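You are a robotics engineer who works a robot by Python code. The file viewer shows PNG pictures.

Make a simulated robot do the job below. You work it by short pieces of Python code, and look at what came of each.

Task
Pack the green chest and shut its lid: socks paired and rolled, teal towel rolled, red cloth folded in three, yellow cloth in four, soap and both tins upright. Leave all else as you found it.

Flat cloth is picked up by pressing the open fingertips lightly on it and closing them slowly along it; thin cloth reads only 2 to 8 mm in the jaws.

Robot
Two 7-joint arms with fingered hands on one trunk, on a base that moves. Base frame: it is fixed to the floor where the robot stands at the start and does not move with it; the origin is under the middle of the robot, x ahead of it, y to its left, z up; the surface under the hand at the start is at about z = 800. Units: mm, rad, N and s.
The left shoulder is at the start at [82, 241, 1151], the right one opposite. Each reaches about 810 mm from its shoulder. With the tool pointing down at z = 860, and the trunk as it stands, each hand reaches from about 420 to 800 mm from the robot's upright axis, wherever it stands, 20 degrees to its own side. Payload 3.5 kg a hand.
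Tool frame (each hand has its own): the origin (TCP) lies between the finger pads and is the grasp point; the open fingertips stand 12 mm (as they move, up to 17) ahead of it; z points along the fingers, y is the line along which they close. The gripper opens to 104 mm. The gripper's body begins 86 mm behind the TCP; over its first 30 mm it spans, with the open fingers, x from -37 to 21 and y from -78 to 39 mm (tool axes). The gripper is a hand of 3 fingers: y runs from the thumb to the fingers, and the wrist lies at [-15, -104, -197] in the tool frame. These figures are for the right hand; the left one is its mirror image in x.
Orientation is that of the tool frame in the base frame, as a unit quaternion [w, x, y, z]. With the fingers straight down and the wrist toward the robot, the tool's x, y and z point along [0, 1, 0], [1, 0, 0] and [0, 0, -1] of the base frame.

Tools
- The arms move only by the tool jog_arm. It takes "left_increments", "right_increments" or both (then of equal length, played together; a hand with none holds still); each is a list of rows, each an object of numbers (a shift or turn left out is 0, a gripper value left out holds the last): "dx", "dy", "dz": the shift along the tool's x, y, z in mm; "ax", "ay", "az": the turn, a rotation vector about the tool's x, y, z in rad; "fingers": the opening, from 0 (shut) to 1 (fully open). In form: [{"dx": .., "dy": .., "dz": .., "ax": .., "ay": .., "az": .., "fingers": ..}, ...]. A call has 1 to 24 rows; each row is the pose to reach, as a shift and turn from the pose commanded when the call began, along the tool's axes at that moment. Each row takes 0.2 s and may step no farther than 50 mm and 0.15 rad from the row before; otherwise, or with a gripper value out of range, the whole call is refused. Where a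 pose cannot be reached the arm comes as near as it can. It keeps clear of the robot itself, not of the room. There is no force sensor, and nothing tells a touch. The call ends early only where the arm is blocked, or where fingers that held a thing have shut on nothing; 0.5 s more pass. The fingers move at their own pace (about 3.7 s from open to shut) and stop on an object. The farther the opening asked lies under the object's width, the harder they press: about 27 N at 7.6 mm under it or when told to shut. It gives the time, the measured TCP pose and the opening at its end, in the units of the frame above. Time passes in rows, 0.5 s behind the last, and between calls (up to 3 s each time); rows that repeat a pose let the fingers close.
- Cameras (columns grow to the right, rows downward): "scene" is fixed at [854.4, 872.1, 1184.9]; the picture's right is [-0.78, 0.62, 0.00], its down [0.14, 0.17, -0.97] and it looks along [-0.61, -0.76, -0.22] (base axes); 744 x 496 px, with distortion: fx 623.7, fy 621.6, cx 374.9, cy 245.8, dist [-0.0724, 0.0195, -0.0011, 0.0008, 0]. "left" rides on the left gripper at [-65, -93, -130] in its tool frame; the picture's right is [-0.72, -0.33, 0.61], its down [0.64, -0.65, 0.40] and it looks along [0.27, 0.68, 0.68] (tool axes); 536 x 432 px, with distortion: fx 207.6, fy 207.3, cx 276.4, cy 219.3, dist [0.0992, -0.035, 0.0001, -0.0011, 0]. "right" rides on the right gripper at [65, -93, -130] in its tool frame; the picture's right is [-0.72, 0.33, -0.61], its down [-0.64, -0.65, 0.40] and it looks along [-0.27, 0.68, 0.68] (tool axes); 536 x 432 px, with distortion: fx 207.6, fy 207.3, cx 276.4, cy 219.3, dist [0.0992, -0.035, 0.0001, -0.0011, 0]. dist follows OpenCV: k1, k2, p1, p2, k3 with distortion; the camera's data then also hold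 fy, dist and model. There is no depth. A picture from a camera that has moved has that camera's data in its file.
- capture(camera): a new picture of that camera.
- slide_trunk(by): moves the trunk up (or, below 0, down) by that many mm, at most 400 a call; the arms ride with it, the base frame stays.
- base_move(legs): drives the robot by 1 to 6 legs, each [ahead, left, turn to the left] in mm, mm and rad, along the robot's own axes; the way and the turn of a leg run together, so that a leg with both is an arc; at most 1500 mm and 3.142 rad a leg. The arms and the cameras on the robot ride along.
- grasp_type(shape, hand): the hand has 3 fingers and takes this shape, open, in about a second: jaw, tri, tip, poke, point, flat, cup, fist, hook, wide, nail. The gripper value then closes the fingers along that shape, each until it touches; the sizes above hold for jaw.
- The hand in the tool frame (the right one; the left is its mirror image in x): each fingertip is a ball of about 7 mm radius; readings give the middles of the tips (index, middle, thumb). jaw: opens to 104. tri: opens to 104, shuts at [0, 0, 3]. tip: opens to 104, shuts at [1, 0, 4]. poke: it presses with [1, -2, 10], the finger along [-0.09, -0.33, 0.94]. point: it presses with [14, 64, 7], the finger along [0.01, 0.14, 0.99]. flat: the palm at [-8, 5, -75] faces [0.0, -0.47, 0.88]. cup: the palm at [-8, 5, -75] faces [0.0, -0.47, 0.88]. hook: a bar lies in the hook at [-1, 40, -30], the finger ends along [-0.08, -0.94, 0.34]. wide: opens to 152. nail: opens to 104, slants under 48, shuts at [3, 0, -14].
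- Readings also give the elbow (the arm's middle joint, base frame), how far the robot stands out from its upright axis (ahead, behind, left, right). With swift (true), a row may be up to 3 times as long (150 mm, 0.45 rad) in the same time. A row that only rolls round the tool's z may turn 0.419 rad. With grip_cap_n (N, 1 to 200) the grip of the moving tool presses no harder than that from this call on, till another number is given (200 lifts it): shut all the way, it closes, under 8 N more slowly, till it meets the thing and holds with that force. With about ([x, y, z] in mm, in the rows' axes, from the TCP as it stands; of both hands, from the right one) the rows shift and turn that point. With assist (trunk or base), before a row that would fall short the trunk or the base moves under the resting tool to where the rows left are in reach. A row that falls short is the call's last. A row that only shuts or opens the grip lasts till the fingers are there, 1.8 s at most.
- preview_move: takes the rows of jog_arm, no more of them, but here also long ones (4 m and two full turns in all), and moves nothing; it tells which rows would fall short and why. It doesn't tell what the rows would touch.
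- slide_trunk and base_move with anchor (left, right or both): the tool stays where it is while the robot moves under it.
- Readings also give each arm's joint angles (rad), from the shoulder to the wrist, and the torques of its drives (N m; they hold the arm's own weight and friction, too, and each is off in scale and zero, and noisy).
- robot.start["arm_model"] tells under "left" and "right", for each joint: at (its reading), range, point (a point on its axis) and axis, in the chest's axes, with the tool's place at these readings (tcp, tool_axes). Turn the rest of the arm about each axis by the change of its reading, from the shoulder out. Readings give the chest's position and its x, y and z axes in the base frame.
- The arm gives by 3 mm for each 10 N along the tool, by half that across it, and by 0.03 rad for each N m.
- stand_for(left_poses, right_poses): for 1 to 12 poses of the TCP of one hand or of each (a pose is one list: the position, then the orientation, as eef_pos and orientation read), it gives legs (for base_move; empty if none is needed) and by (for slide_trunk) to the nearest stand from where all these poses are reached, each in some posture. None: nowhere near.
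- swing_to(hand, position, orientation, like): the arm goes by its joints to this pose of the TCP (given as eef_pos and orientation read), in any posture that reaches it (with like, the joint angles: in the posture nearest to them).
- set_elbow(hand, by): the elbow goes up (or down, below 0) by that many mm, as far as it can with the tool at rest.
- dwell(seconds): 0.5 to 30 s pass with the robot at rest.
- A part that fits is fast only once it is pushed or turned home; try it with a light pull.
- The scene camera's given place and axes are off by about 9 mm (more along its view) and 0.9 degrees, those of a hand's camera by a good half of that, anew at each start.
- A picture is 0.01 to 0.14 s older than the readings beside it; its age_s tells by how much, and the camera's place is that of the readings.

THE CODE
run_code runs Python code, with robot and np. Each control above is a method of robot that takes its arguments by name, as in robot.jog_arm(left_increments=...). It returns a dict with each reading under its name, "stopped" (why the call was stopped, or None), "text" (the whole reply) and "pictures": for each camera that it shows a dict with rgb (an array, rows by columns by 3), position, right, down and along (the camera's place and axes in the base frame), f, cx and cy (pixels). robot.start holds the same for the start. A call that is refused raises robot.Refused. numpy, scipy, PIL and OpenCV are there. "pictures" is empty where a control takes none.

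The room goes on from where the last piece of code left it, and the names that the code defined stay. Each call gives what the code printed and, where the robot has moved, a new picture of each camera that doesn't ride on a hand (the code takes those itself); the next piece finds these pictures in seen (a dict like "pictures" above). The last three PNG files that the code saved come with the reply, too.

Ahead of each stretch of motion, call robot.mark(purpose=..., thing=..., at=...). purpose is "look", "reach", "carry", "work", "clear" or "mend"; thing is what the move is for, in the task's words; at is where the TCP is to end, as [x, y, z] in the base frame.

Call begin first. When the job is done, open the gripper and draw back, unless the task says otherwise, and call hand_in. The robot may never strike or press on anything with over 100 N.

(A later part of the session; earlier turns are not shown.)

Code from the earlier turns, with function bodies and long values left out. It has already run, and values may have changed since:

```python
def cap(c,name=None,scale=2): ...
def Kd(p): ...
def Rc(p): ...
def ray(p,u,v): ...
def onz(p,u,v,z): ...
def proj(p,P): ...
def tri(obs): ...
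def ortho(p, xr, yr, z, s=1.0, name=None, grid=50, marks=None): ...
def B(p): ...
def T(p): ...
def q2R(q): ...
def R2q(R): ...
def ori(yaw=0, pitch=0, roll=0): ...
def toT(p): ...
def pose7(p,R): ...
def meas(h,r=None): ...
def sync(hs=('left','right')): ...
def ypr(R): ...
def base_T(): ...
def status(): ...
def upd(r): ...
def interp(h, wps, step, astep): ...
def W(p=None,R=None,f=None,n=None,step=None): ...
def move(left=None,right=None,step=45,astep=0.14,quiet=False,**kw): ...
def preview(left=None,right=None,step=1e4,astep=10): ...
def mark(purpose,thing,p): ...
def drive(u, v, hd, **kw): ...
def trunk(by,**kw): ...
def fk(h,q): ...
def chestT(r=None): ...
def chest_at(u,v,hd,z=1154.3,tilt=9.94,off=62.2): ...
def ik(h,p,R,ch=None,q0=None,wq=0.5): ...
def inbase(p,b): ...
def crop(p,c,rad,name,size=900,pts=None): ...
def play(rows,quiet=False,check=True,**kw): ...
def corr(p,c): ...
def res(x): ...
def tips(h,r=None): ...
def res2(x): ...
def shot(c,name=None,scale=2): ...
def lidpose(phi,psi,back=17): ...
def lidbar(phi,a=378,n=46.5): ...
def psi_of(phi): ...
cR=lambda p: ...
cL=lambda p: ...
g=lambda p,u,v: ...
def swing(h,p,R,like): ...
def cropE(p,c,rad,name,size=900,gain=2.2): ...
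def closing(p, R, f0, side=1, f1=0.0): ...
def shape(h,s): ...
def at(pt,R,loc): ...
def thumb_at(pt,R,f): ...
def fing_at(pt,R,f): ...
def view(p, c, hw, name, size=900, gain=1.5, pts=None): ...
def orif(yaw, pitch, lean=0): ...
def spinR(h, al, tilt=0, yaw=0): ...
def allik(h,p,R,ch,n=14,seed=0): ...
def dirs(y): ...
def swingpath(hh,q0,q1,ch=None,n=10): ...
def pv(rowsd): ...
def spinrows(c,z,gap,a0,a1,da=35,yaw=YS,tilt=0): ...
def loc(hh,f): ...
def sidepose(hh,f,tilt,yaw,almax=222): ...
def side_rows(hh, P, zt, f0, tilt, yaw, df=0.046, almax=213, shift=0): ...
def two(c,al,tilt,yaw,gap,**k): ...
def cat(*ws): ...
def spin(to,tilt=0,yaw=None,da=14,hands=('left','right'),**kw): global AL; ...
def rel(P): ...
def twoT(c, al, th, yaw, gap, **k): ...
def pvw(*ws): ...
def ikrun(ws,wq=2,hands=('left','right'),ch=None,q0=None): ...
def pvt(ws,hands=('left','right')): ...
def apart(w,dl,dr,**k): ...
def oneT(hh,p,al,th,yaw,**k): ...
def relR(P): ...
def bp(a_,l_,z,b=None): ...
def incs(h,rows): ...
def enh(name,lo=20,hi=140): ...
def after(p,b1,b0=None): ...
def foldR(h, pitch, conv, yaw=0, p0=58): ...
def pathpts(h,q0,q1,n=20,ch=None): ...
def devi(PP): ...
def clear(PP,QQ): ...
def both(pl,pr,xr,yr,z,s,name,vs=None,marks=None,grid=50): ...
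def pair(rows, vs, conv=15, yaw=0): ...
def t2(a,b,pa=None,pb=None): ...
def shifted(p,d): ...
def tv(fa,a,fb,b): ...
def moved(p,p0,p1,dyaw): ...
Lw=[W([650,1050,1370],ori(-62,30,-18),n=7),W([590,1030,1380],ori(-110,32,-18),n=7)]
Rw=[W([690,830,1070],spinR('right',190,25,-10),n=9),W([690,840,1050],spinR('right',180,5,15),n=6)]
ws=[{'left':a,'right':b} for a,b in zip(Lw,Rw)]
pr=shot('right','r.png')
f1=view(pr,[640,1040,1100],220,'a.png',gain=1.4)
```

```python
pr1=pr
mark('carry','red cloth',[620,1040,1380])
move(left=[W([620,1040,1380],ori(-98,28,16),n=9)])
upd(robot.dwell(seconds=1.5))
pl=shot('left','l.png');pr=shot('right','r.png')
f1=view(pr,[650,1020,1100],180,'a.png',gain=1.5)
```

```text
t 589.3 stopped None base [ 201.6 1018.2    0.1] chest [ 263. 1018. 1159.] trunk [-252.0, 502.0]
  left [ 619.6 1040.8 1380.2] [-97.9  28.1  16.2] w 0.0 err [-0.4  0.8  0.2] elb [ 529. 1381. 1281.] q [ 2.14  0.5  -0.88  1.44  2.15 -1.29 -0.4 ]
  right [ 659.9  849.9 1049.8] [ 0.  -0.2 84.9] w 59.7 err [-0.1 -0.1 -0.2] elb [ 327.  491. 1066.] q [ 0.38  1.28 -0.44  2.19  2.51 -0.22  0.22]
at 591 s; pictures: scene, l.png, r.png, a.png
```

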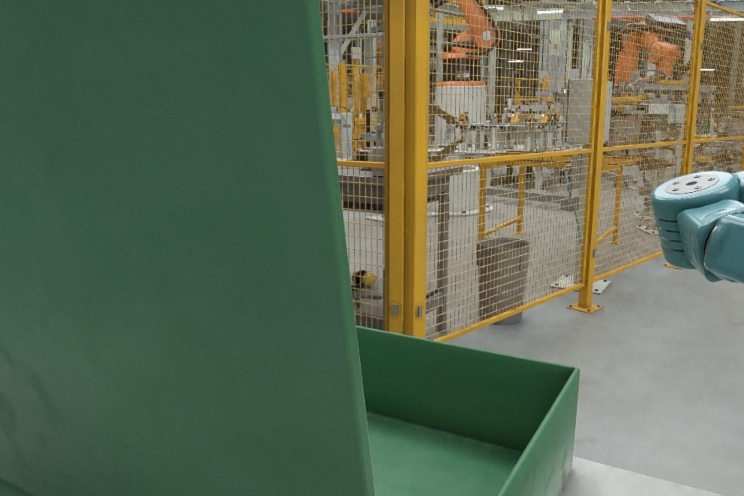

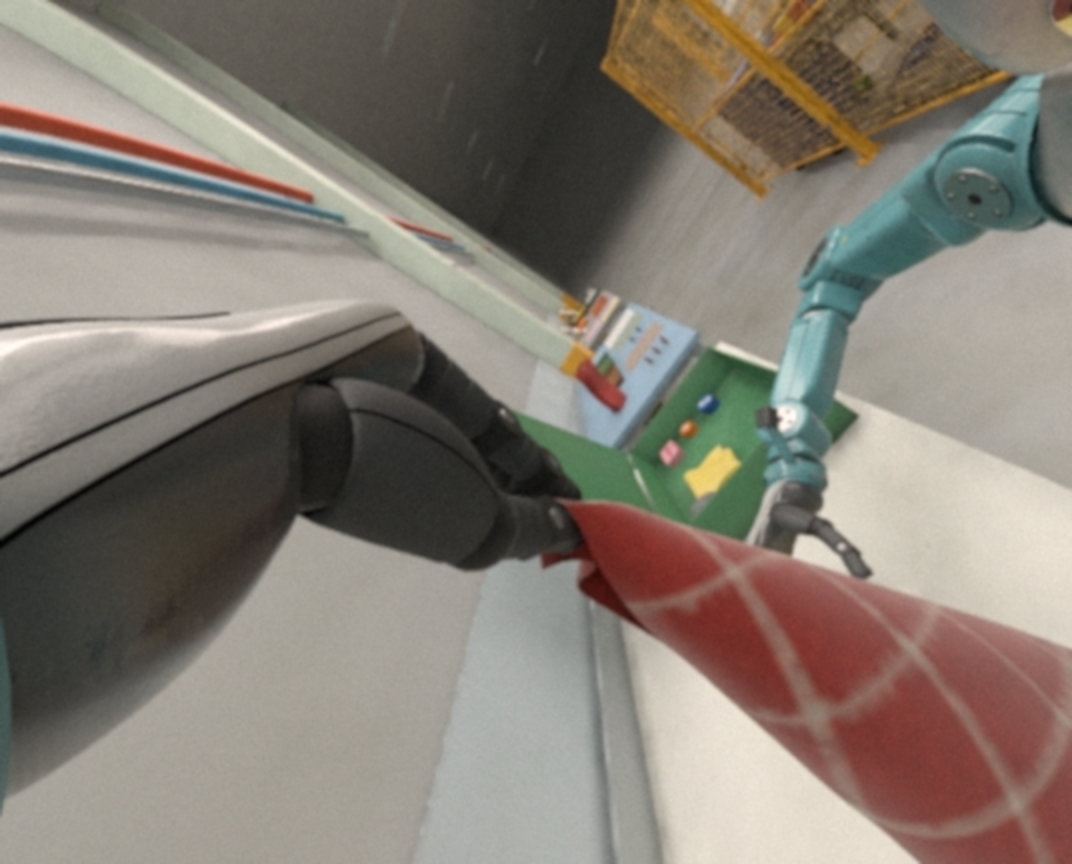

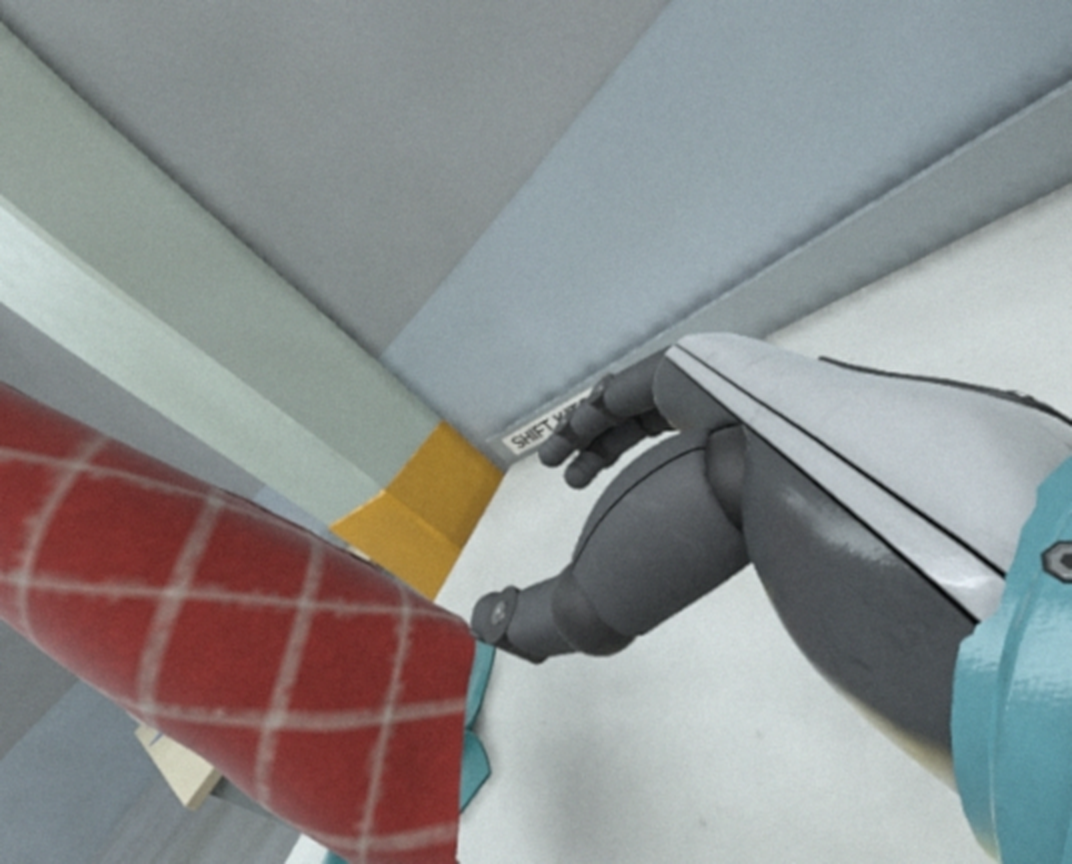

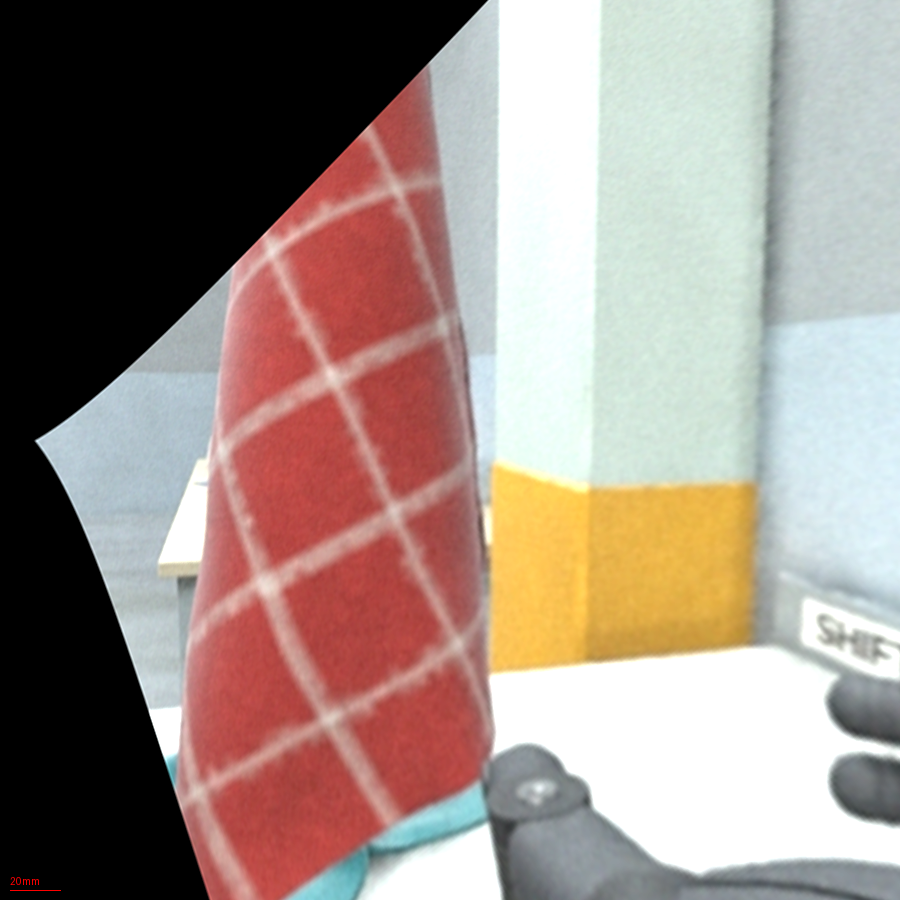

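```python
mark('reach','red cloth',[630,860,965])
move(left=[W([620,1040,1430],n=6)],right=[W([630,860,965],spinR('right',180,5,8),n=6)])
pr=shot('right','r.png')
f1=view(pr,[610,1020,1020],150,'a.png',gain=1.5)
print(pr['position'].round())
```

```text
t 592.5 stopped None base [ 201.6 1018.2    0.1] chest [ 263. 1018. 1158.] trunk [-252.0, 502.0]
  left [ 619.7 1040.8 1430. ] [-97.8  28.   16.2] w 0.0 err [-0.3  0.8 -0. ] elb [ 520. 1354. 1316.] q [ 2.27  0.4  -0.87  1.2   2.17 -1.4  -0.44]
  right [630.1 860.1 965.4] [ 7.9 -0.1 85.2] w 59.7 err [0.1 0.1 0.4] elb [307. 522. 993.] q [ 0.16  1.04 -0.33  2.04  2.44 -0.5   0.  ]
[ 555.  719. 1042.]
at 593 s; pictures: scene, r.png, a.png
```

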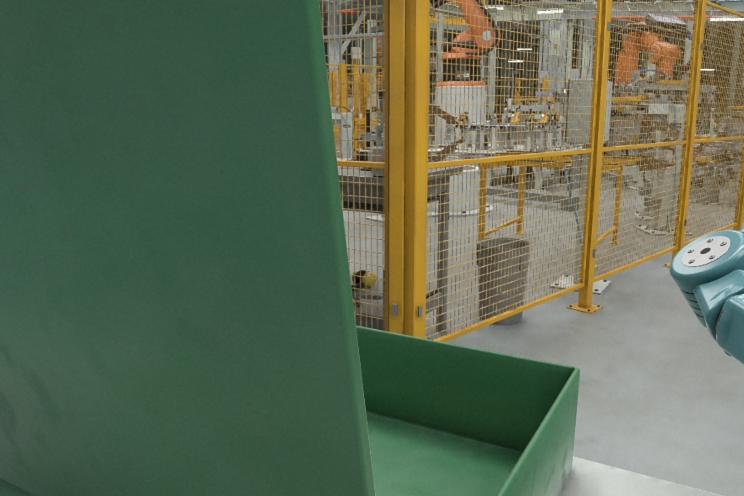

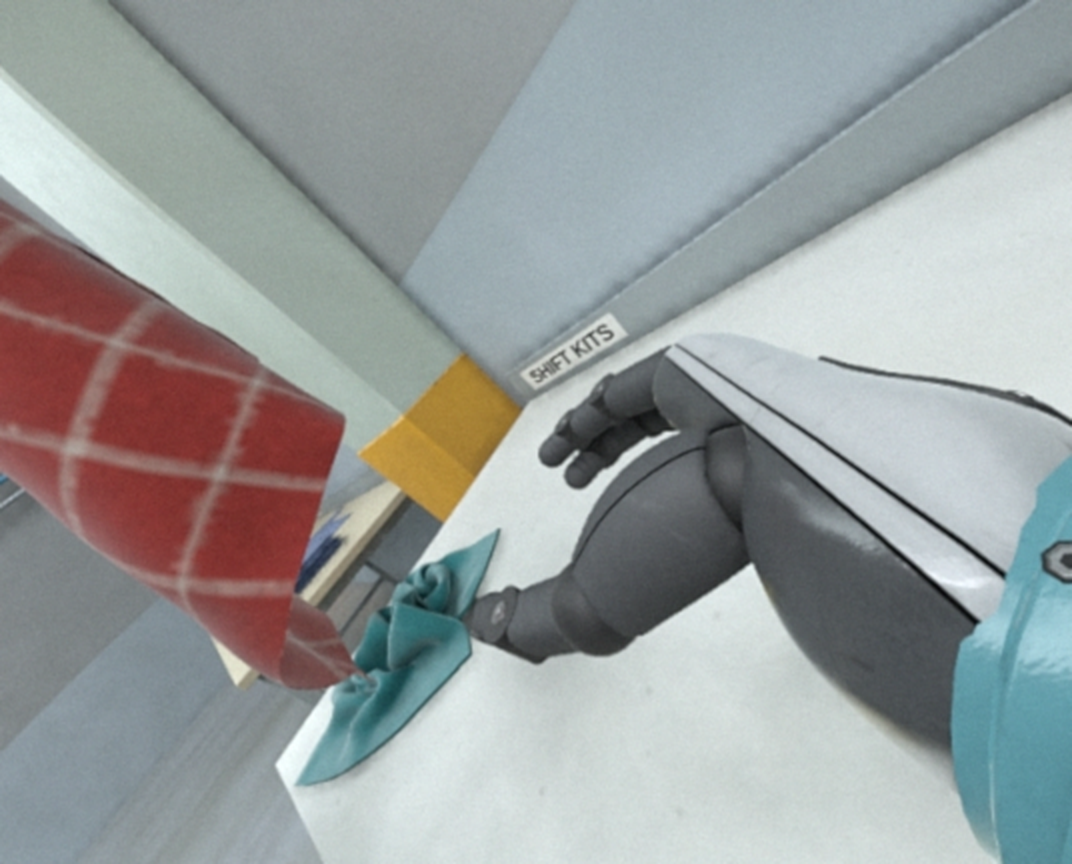

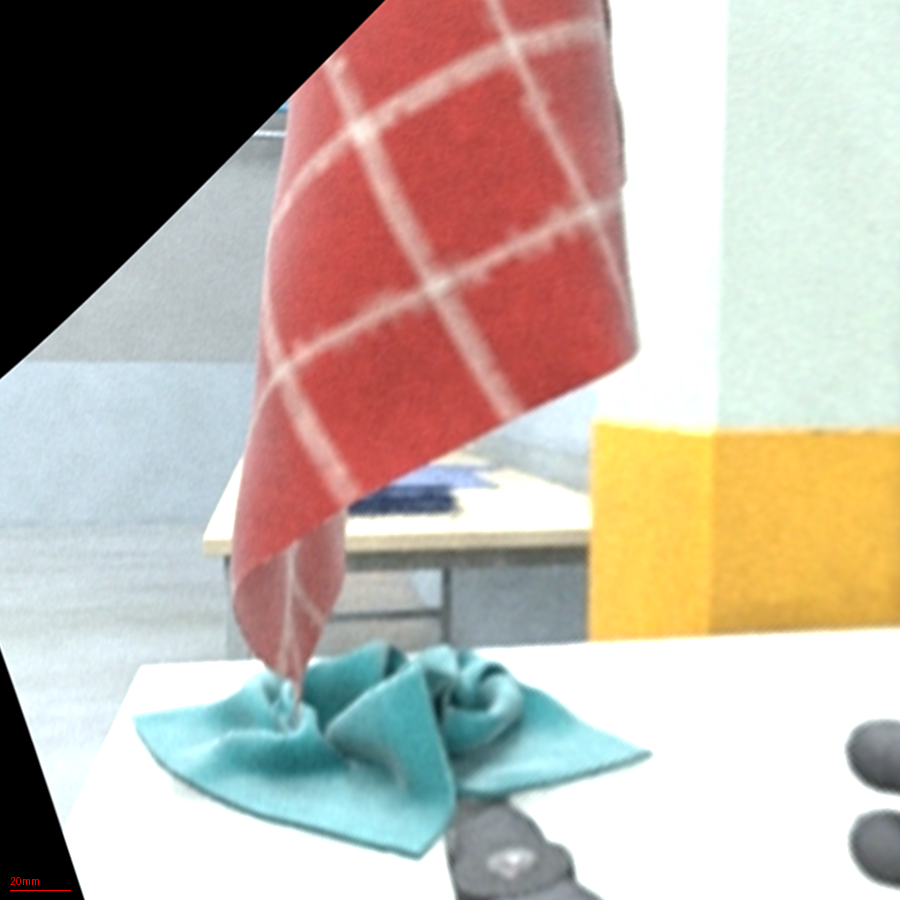

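```python
pm=moved(pr1,[639.3,1040.7,1380.5],[619.7,1040.8,1430],-36.1)
f0=view(pm,[570,1040,1000],120,'b.png',gain=1.5)
o=f1(298,703)
for d in (300,330,360,390): 
    X=np.array(pr['position'])+ray(pr,o[1],o[2])*d;print(d,X.round(),(proj(pm,X)*2).round(),np.linalg.norm(X-[620,1041,1430]).round())
```

```text
300 [ 559. 1003.  943.] [554. 773.] 492.0
330 [ 559. 1031.  933.] [532. 805.] 501.0
360 [ 560. 1059.  923.] [511. 836.] 511.0
390 [ 560. 1088.  914.] [491. 866.] 522.0
at 593 s; pictures: b.png
```

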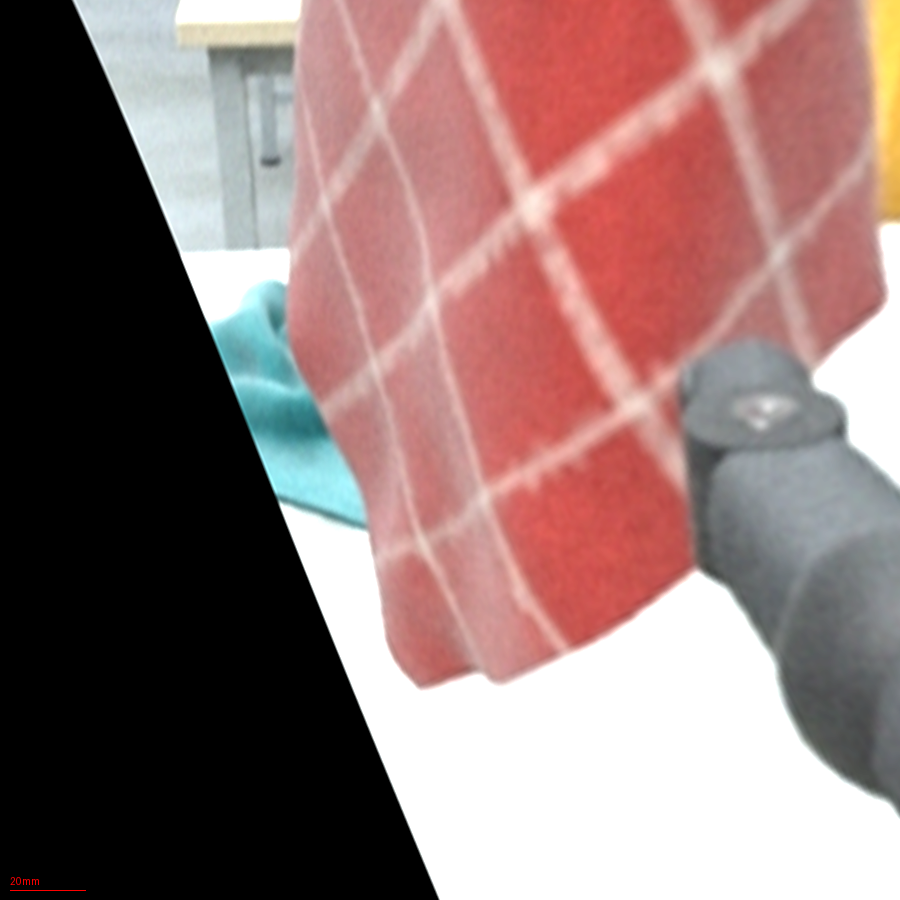

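```python
mark('reach','red cloth',[560,1052,947])
move(right=[W([575,930,935],spinR('right',180,-5,5),n=4),W([564,995,932],spinR('right',180,-13,3),n=4)])
pr2=shot('right','r.png')
f2=view(pr2,[560,1050,950],80,'a.png',gain=1.5,pts=[[560,1057,924],[560,1055,948]])
```

```text
t 594.7 stopped None base [ 201.6 1018.2    0.1] chest [ 263. 1017. 1157.] trunk [-252.0, 502.0]
  left [ 619.8 1040.7 1429.8] [-97.8  28.   16.2] w 0.0 err [-0.2  0.7 -0.2] elb [ 520. 1354. 1316.] q [ 2.28  0.4  -0.87  1.19  2.17 -1.4  -0.44]
  right [564.  995.5 932.5] [  3.1   0.1 103.2] w 59.7 err [-0.   0.5  0.5] elb [243. 637. 888.] q [-0.07  0.53 -0.5   2.1   2.34 -0.33 -0.27]
at 595 s; pictures: scene, r.png, a.png
```

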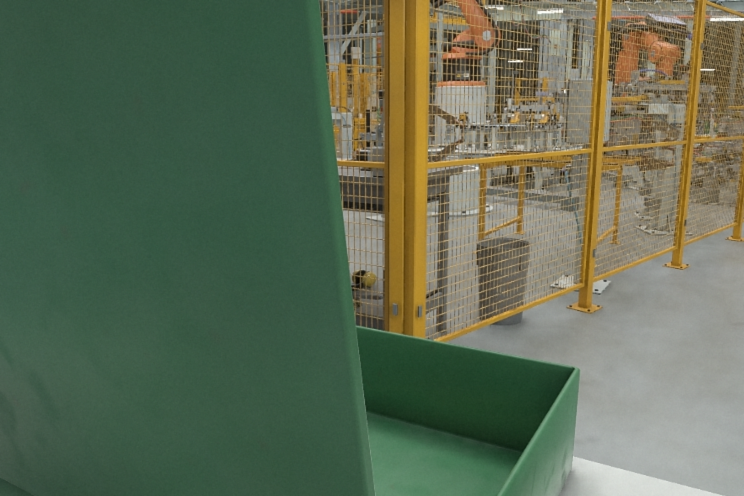

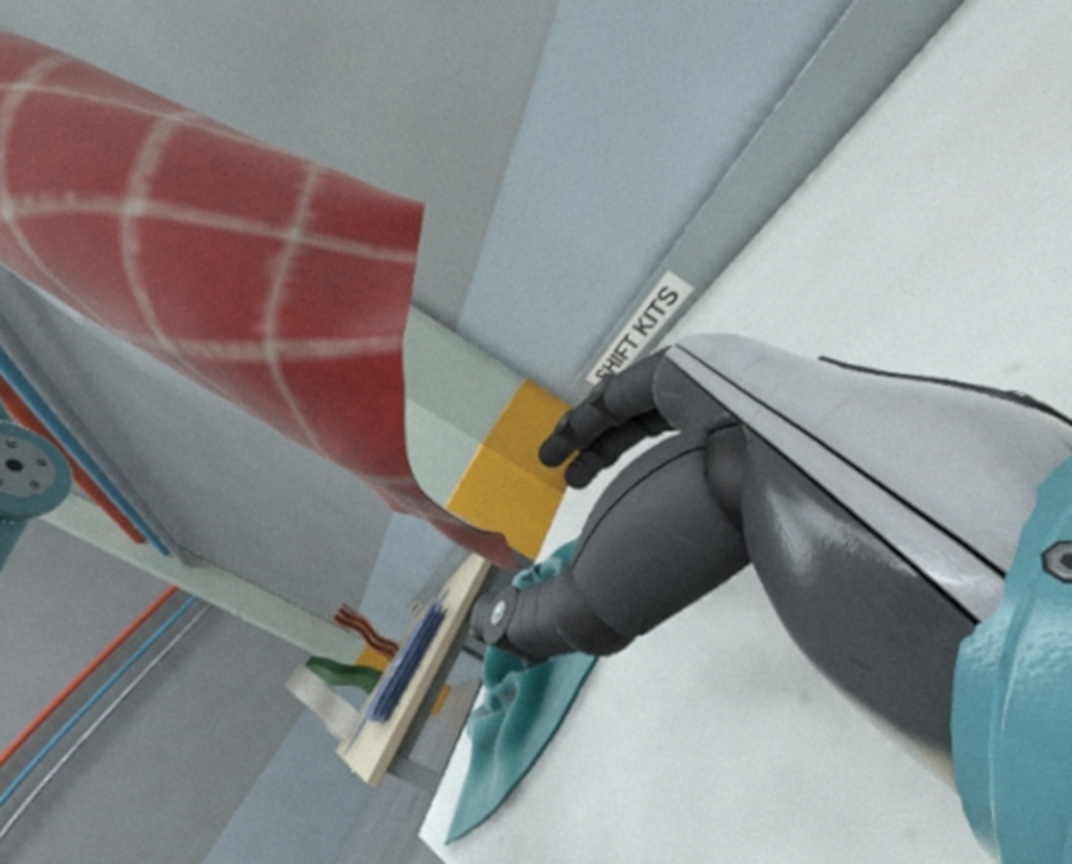

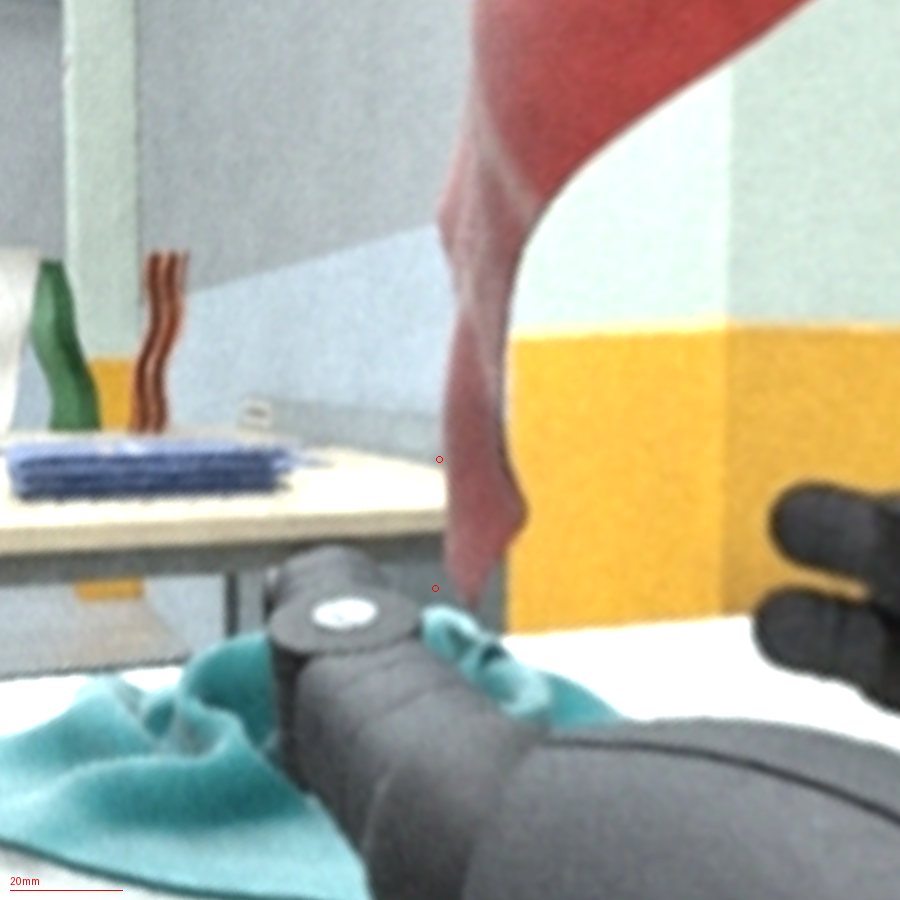

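```python
print(tv(f1,(298,703),f2,(472,606)),tv(f1,(298,703),f0,(422,687)),tv(f2,(472,606),f0,(422,687)))
print(tri([f1(298,703),f2(472,606),f0(422,687)]))
print('cross',tv(f1,(292,580),f0,(422,545)),tv(f2,(465,315),f0,(422,545)))
```

```text
(array([ 560., 1044.,  926.]), [[2.4, 0.3], [-2.9, -0.3]]) (array([ 558., 1037.,  929.]), [[0.3, 2.1], [-1.3, -1.8]]) (array([ 559., 1040.,  924.]), [[-0.1, 0.6], [-0.1, -0.6]])
(array([ 558.79508139, 1039.11699507,  926.38094549]), [array([2.2, 1.9]), array([-2.5, -0.4]), array([-1. , -1.2])])
cross (array([ 558., 1039.,  975.]), [[-0.1, -0.6], [0.3, 0.5]]) (array([ 559., 1040.,  974.]), [[0.1, -0.5], [-0.0, 0.5]])
at 595 s; pictures: none, as the robot has not moved
```

```python
move(right=[W([560,1037,950],f=0.5,n=4),W(f=0.0,n=10),W(n=1)],grip_cap_n=10)
pr=shot('right','r.png')
Lw=[W([640,1130,1370],ori(-65,26,0),n=6),W([660,1220,1270],ori(-35,22,-15),n=6),W([660,1255,1130],ori(-12,15,-28),n=6)]
Rw=[W([600,930,1000],spinR('right',180,10,0),n=6),W([650,830,1070],spinR('right',182,40,0),n=6),W([660,785,1130],ori(8,12,22),n=6)]
ws=[{'left':a,'right':b} for a,b in zip(Lw,Rw)];ikrun(ws);print(pvt(ws));print([np.linalg.norm(np.array(a['p'])-b['p']).round() for a,b in zip(Lw,Rw)])
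```

```text
t 600.8 stopped None base [ 201.6 1018.2    0.1] chest [ 263. 1018. 1157.] trunk [-252.0, 502.0]
  left [ 619.8 1040.9 1429.8] [-97.9  28.1  16.2] w 0.0 err [-0.2  0.9 -0.2] elb [ 520. 1354. 1316.] q [ 2.28  0.4  -0.87  1.2   2.17 -1.4  -0.44]
  right [ 559.7 1036.6  950.9] [  3.1   0.1 103. ] w 0.0 err [-0.3 -0.4  0.9] elb [270. 643. 882.] q [ 0.04  0.52 -0.68  2.15  2.25 -0.15 -0.21]
left [ 2.22  0.74 -0.97  1.54  2.06 -1.35  0.02] 0.0 elb [ 488. 1443. 1278.] wr [ 578. 1300. 1501.] cam [ 522. 1230. 1446.]
left [ 2.06  1.14 -1.06  1.88  1.94 -1.21  0.36] 0.0 elb [ 421. 1521. 1215.] wr [ 561. 1369. 1404.] cam [ 529. 1276. 1367.]
left [ 1.84  1.48 -1.25  2.22  1.7  -0.89  0.72] 0.0 elb [ 338. 1556. 1168.] wr [ 541. 1389. 1264.] cam [ 536. 1285. 1246.]
right [ 0.68  1.26 -1.02  2.43  2.83  0.2  -0.32] 0.1 elb [ 351.  497. 1060.] wr [ 496.  733. 1019.] cam [ 507.  813. 1087.]
right [-0.03  2.11  0.04  2.31  2.84 -0.08  0.08] 0.1 elb [ 341.  520. 1303.] wr [ 546.  667. 1182.] cam [ 555.  770. 1201.]
right [ 0.24  2.47 -0.03  2.26  2.74 -0.18  0.05] 0.0 elb [ 293.  588. 1390.] wr [ 535.  679. 1282.] cam [ 538.  780. 1252.]
every row is in reach
[np.float64(422.0), np.float64(438.0), np.float64(470.0)]
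at 601 s; pictures: scene, r.png
```

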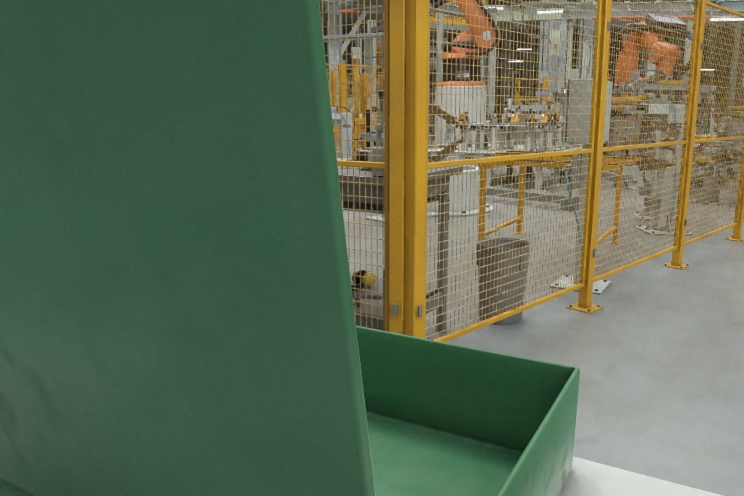

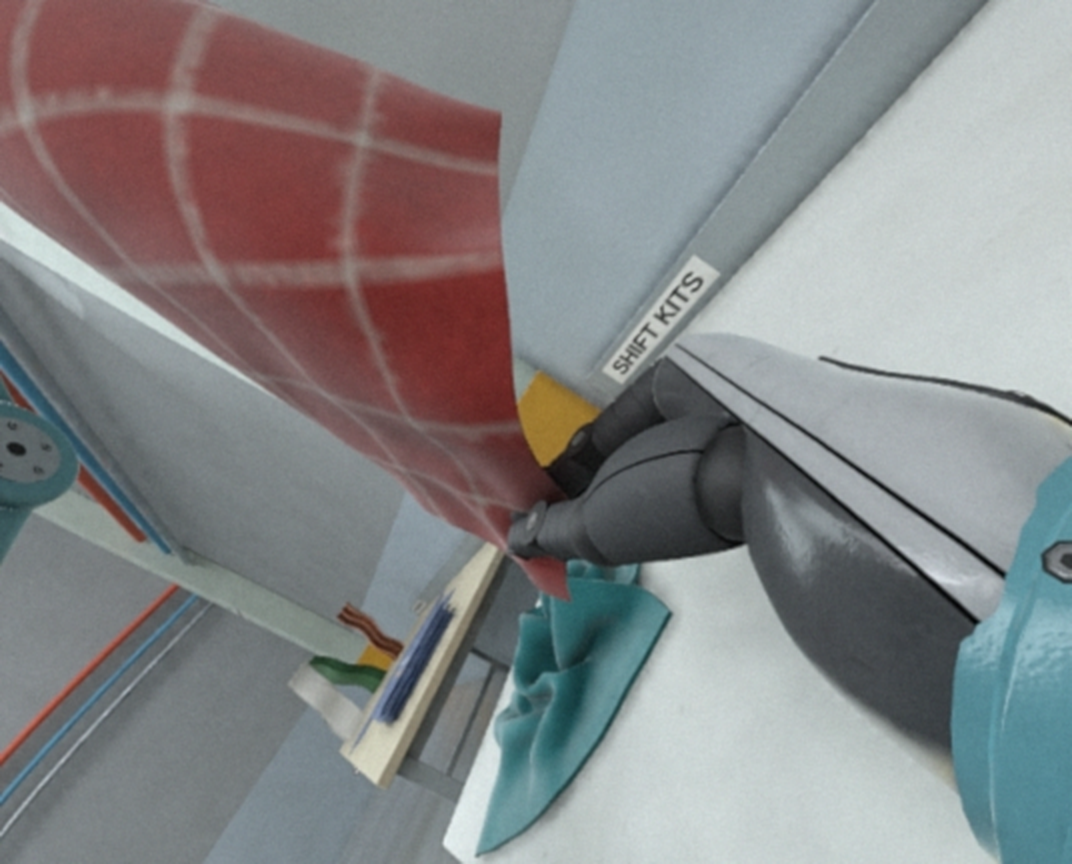

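```python
Rw=[W([610,990,975],spinR('right',182,15,12),n=5),W([660,900,1030],spinR('right',180,45,18),n=6),W([690,830,1090],ori(18,8,25),n=4),W([690,783,1130],ori(12,10,15),n=4)]
Lw=[W([640,1090,1410],ori(-75,27,6),n=5),W([665,1170,1350],ori(-50,24,-8),n=6),W([685,1235,1250],ori(-28,18,-20),n=4),W([690,1253,1130],ori(-12,12,-28),n=4)]
ws=[{'left':a,'right':b} for a,b in zip(Lw,Rw)];ikrun(ws);print(pvt(ws));print([np.linalg.norm(np.array(a['p'])-b['p']).round() for a,b in zip(Lw,Rw)])
```

```text
left [ 2.29  0.57 -0.96  1.34  2.07 -1.38 -0.13] 0.0 elb [ 503. 1399. 1308.] wr [ 587. 1265. 1539.] cam [ 529. 1204. 1477.]
left [ 2.21  0.84 -1.03  1.56  2.01 -1.35  0.16] 0.0 elb [ 473. 1466. 1266.] wr [ 586. 1331. 1484.] cam [ 539. 1248. 1438.]
left [ 2.05  1.14 -1.12  1.82  1.92 -1.21  0.41] 0.0 elb [ 423. 1521. 1211.] wr [ 587. 1380. 1389.] cam [ 560. 1283. 1359.]
left [ 1.85  1.36 -1.27  2.09  1.71 -0.95  0.7 ] 0.0 elb [ 373. 1547. 1172.] wr [ 578. 1385. 1272.] cam [ 572. 1282. 1253.]
right [ 0.34  0.64 -0.44  2.24  1.26 -0.7   0.89] 0.1 elb [349. 607. 912.] wr [ 549.  777. 1008.] cam [ 540.  863. 1068.]
right [ 0.86  0.83 -0.43  2.14  1.42 -1.22  0.87] 0.0 elb [ 437.  562. 1007.] wr [ 607.  725. 1159.] cam [ 586.  828. 1168.]
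right [ 1.12  0.92 -0.42  2.1   1.39 -1.41  0.71] 0.0 elb [ 453.  544. 1064.] wr [ 599.  698. 1246.] cam [ 582.  799. 1221.]
right [ 1.28  0.98 -0.42  2.12  1.34 -1.57  0.75] 0.0 elb [ 452.  532. 1099.] wr [ 571.  691. 1296.] cam [ 570.  787. 1254.]
every row is in reach
[np.float64(447.0), np.float64(419.0), np.float64(435.0), np.float64(470.0)]
at 605 s; pictures: scene
```

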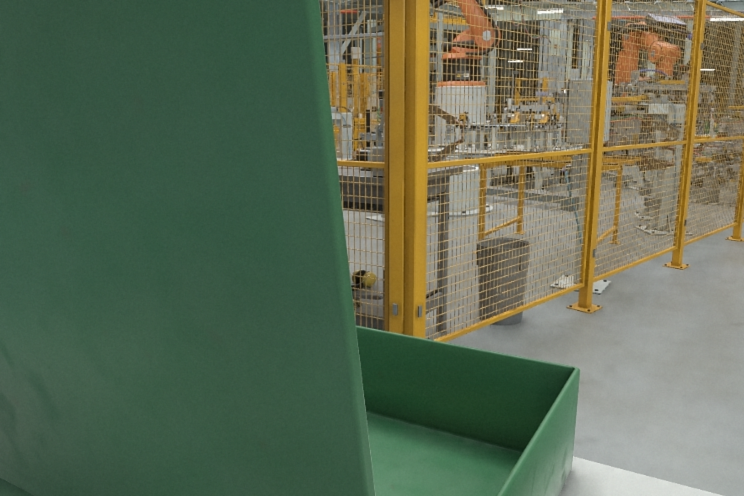

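```python
mark('work','red cloth',[690,783,1130])
move(left=Lw,right=Rw)
upd(robot.dwell(seconds=1.5))
pl=shot('left','l.png');pr=shot('right','r.png')
```

```text
t 608.9 stopped None base [ 201.6 1018.2    0.1] chest [ 263. 1017. 1158.] trunk [-252.0, 502.0]
  left [ 689.8 1253.5 1129.7] [-12.   12.1 -28.2] w 0.0 err [-0.2  0.5 -0.3] elb [ 371. 1547. 1173.] q [ 1.85  1.36 -1.28  2.09  1.71 -0.94  0.69]
  right [ 690.2  782.5 1130.8] [11.9 10.2 15.1] w 0.0 err [ 0.2 -0.5  0.8] elb [ 364.  506. 1262.] q [ 2.8   1.18 -2.28  2.13  1.68 -0.84  0.8 ]
at 610 s; pictures: scene, l.png, r.png
```

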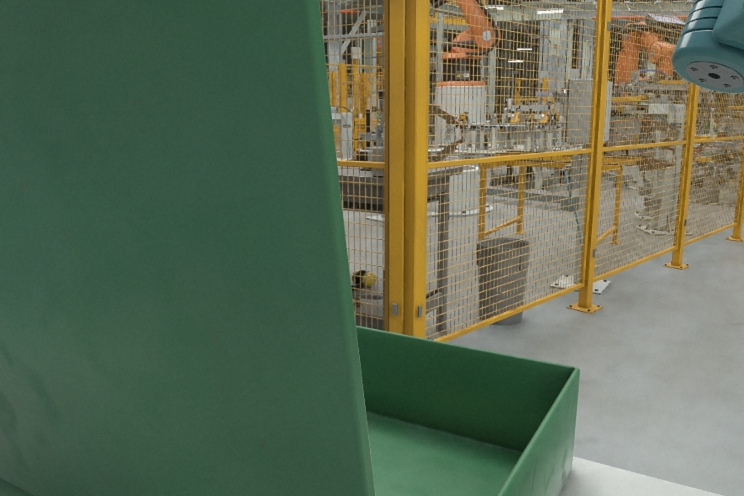

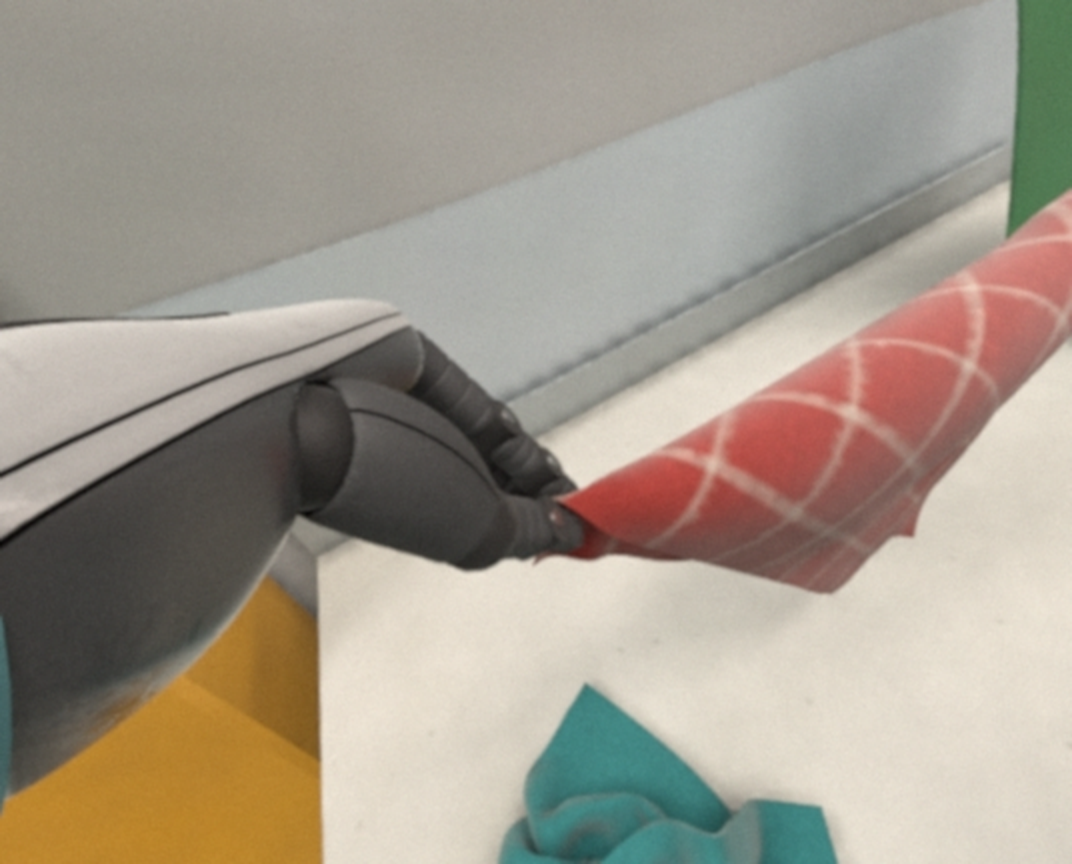

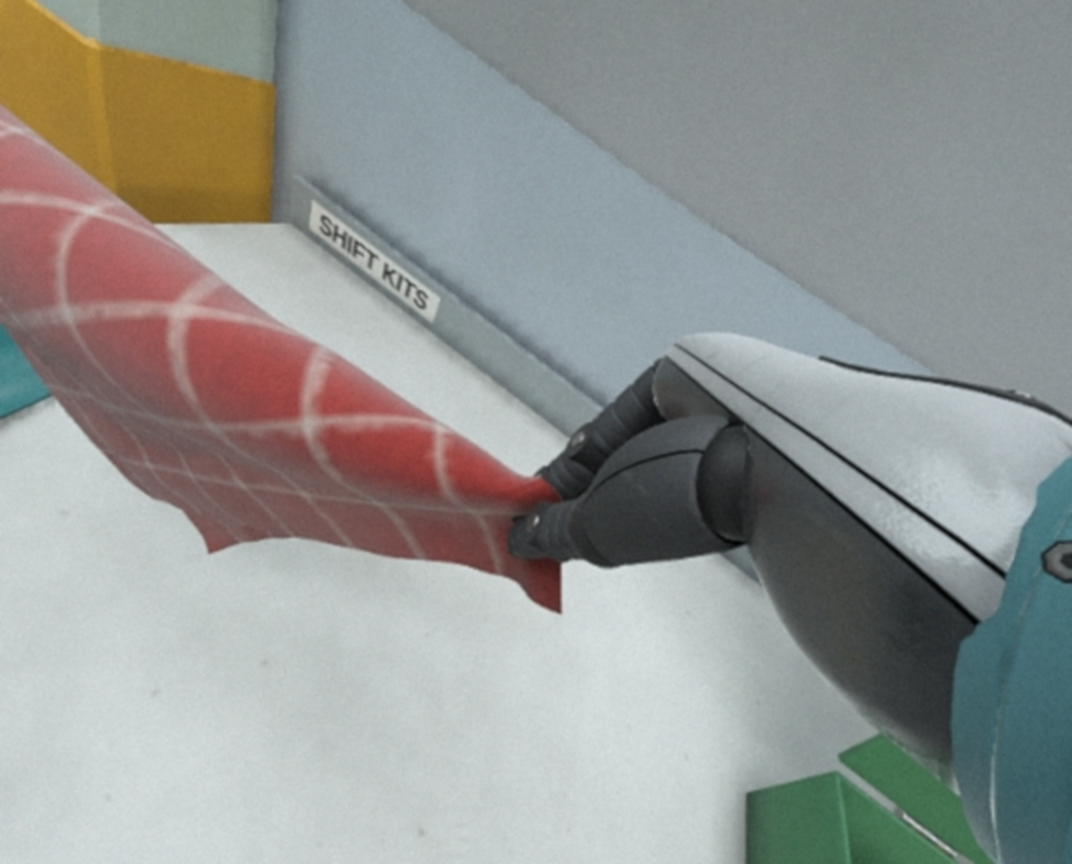

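```python
print(t2((914,535),(210,553)))
f1=view(pl,[690,1020,980],230,'a.png',gain=1.3);f2=view(pr,[690,1020,980],230,'b.png',gain=1.3)
```

```text
(array([687., 965., 885.]), [array([0.5, 0.4]), array([ 0.5, -0.4])])
at 610 s; pictures: a.png, b.png
```

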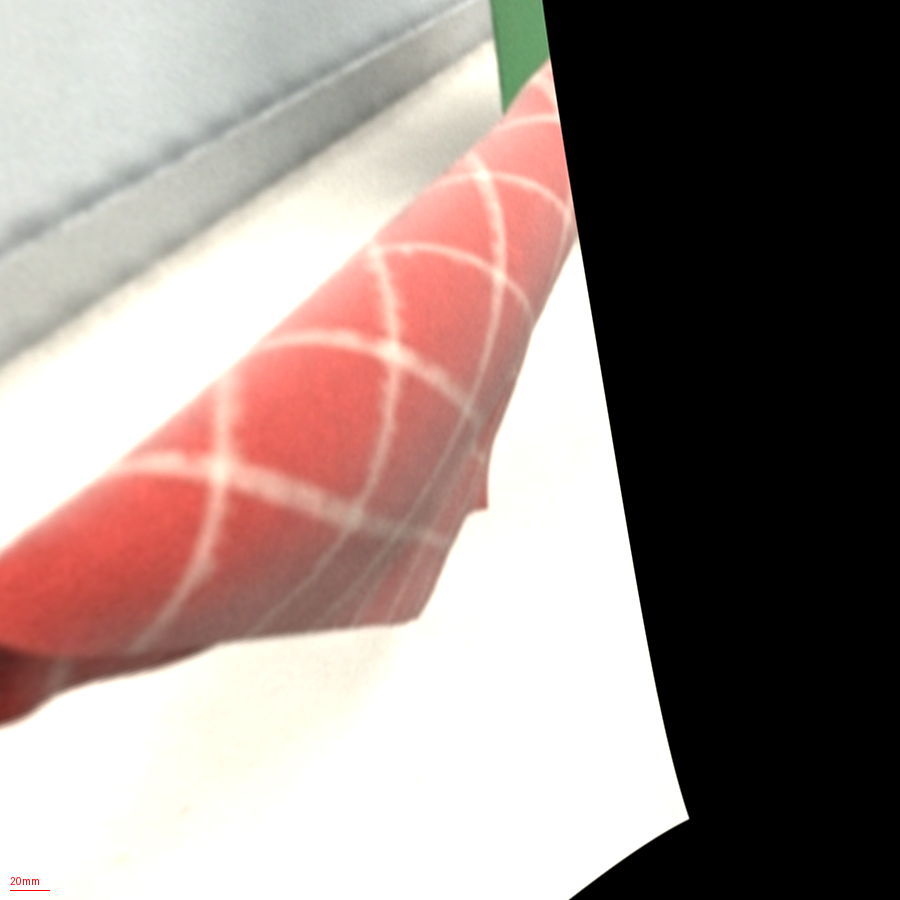

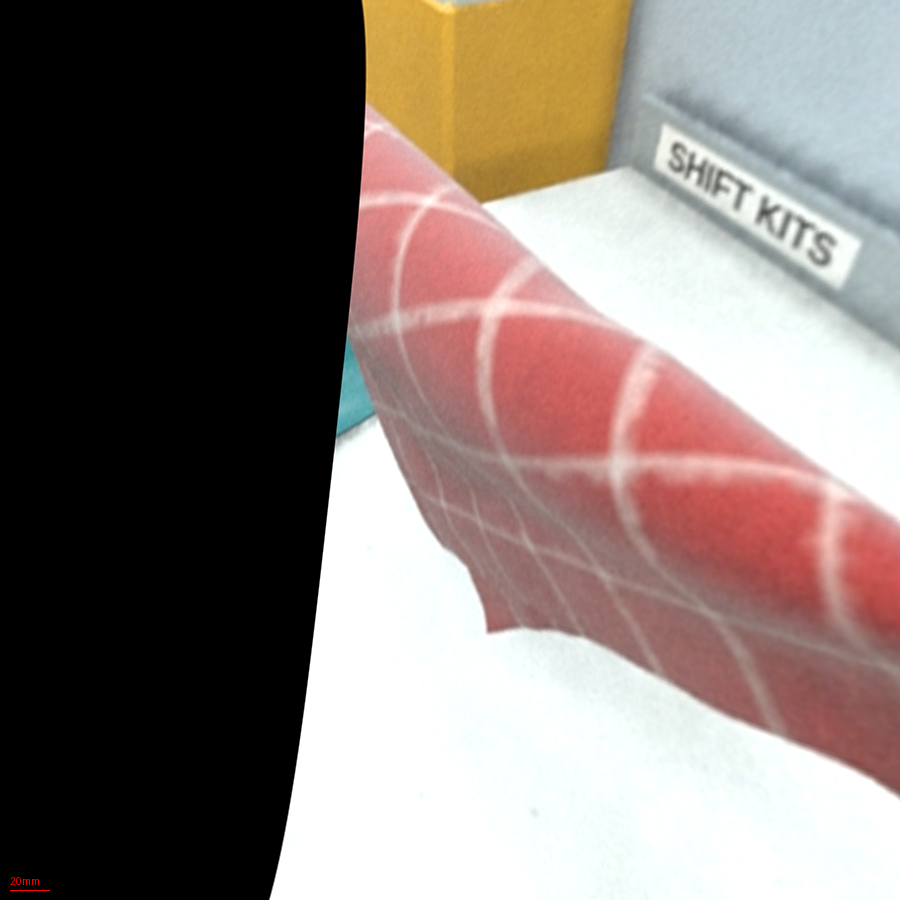

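```python
mark('carry','red cloth',after(meas('left')[0],(-30,860,0)))
drive(-30,860,0)
vc=860
Lw=[W([425,vc+233,1015],ori(-14,2,-28),n=5),W([470,vc+233,1000],ori(-14,4,-26),n=3),W([545,vc+233,935],ori(-12,8,-22),n=4),W([610,vc+233,868],ori(-10,10,-18),n=4)]
Rw=[W([425,vc-233,1015],ori(14,2,15),n=5),W([470,vc-233,1000],ori(14,4,15),n=3),W([545,vc-233,935],ori(12,8,12),n=4),W([610,vc-233,868],ori(10,10,10),n=4)]
ws=[{'left':a,'right':b} for a,b in zip(Lw,Rw)];ikrun(ws);print(pvt(ws))
```

```text
t 612.7 stopped None base [-33.5 860.8  -0.1] chest [  30.  864. 1158.] trunk [-252.0, 502.0]
  left [ 457.  1099.8 1130.2] [-12.   12.1 -28.1] w 0.0 err [0. 0. 0.] elb [ 138. 1394. 1173.] q [ 1.86  1.36 -1.28  2.09  1.71 -0.94  0.69]
  right [ 457.4  628.9 1130.7] [12.  10.3 15.1] w 0.0 err [0. 0. 0.] elb [ 131.  351. 1263.] q [ 2.8   1.18 -2.28  2.13  1.68 -0.84  0.8 ]
left [ 1.69  1.41 -1.43  2.19  1.62 -0.83  0.69] 0.0 elb [ 126. 1397. 1155.] wr [ 344. 1222. 1178.] cam [ 331. 1120. 1157.]
left [ 1.66  1.3  -1.45  2.05  1.56 -0.79  0.65] 0.0 elb [ 159. 1387. 1150.] wr [ 382. 1218. 1163.] cam [ 370. 1117. 1138.]
left [ 1.54  1.11 -1.51  1.8   1.35 -0.62  0.65] 0.0 elb [ 207. 1361. 1125.] wr [ 438. 1206. 1096.] cam [ 433. 1105. 1066.]
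left [ 1.45  0.9  -1.55  1.49  1.23 -0.49  0.63] 0.0 elb [ 252. 1322. 1095.] wr [ 491. 1191. 1030.] cam [ 491. 1092.  993.]
right [ 2.64  1.26 -2.42  2.26  1.48 -0.76  0.86] 0.0 elb [ 135.  342. 1229.] wr [ 333.  536. 1198.] cam [ 323.  632. 1154.]
right [ 2.52  1.14 -2.41  2.11  1.46 -0.61  0.84] 0.0 elb [ 165.  356. 1240.] wr [ 372.  535. 1179.] cam [ 363.  630. 1136.]
right [ 2.18  0.97 -2.31  1.87  1.12 -0.44  1.07] 0.0 elb [ 227.  386. 1217.] wr [ 430.  545. 1108.] cam [ 428.  640. 1061.]
right [ 1.89  0.8  -2.19  1.54  0.93 -0.34  1.19] 0.0 elb [ 276.  423. 1172.] wr [ 485.  555. 1039.] cam [489. 648. 989.]
every row is in reach
at 613 s; pictures: scene
```

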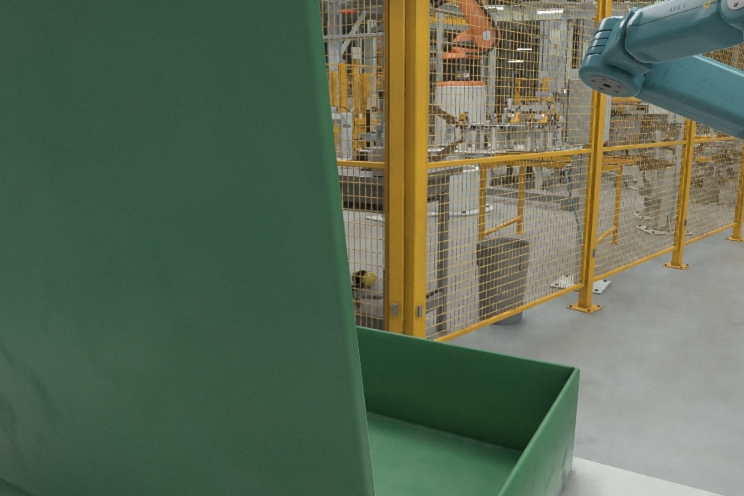

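```python
Lw=[W([408,vc+236,1075],ori(-14,2,-28),n=4),W([405,vc+235,1012],ori(-14,2,-28),n=3),W([470,vc+234,998],ori(-14,4,-26),n=4),W([545,vc+233,935],ori(-12,8,-22),n=4),W([605,vc+233,870],ori(-10,10,-18),n=4)]
Rw=[W([408,vc-233,1075],ori(14,2,15),n=4),W([405,vc-233,1012],ori(14,2,15),n=3),W([470,vc-233,998],ori(14,4,15),n=4),W([545,vc-233,935],ori(12,8,12),n=4),W([605,vc-233,870],ori(10,10,10),n=4)]
mark('work','red cloth',[605,vc-233,870])
move(left=Lw,right=Rw)
pl=shot('left','l.png');pr=shot('right','r.png')
both(pl,pr,(380,720),(600,1120),803,1.3,'a.png')
```

```text
t 618.0 stopped None base [-33.9 860.6  -0.1] chest [  30.  863. 1157.] trunk [-252.0, 502.0]
  left [ 605.3 1094.5  870. ] [-10.   10.2 -18. ] w 0.0 err [ 0.3  1.5 -0. ] elb [ 248. 1326. 1095.] q [ 1.45  0.92 -1.55  1.52  1.21 -0.49  0.65]
  right [605.1 627.5 869.5] [10.2  9.9 10.1] w 0.0 err [ 0.1  0.5 -0.5] elb [ 268.  414. 1157.] q [ 1.82  0.84 -2.07  1.57  0.96 -0.41  1.09]
at 618 s; pictures: scene, l.png, r.png, a.png
```

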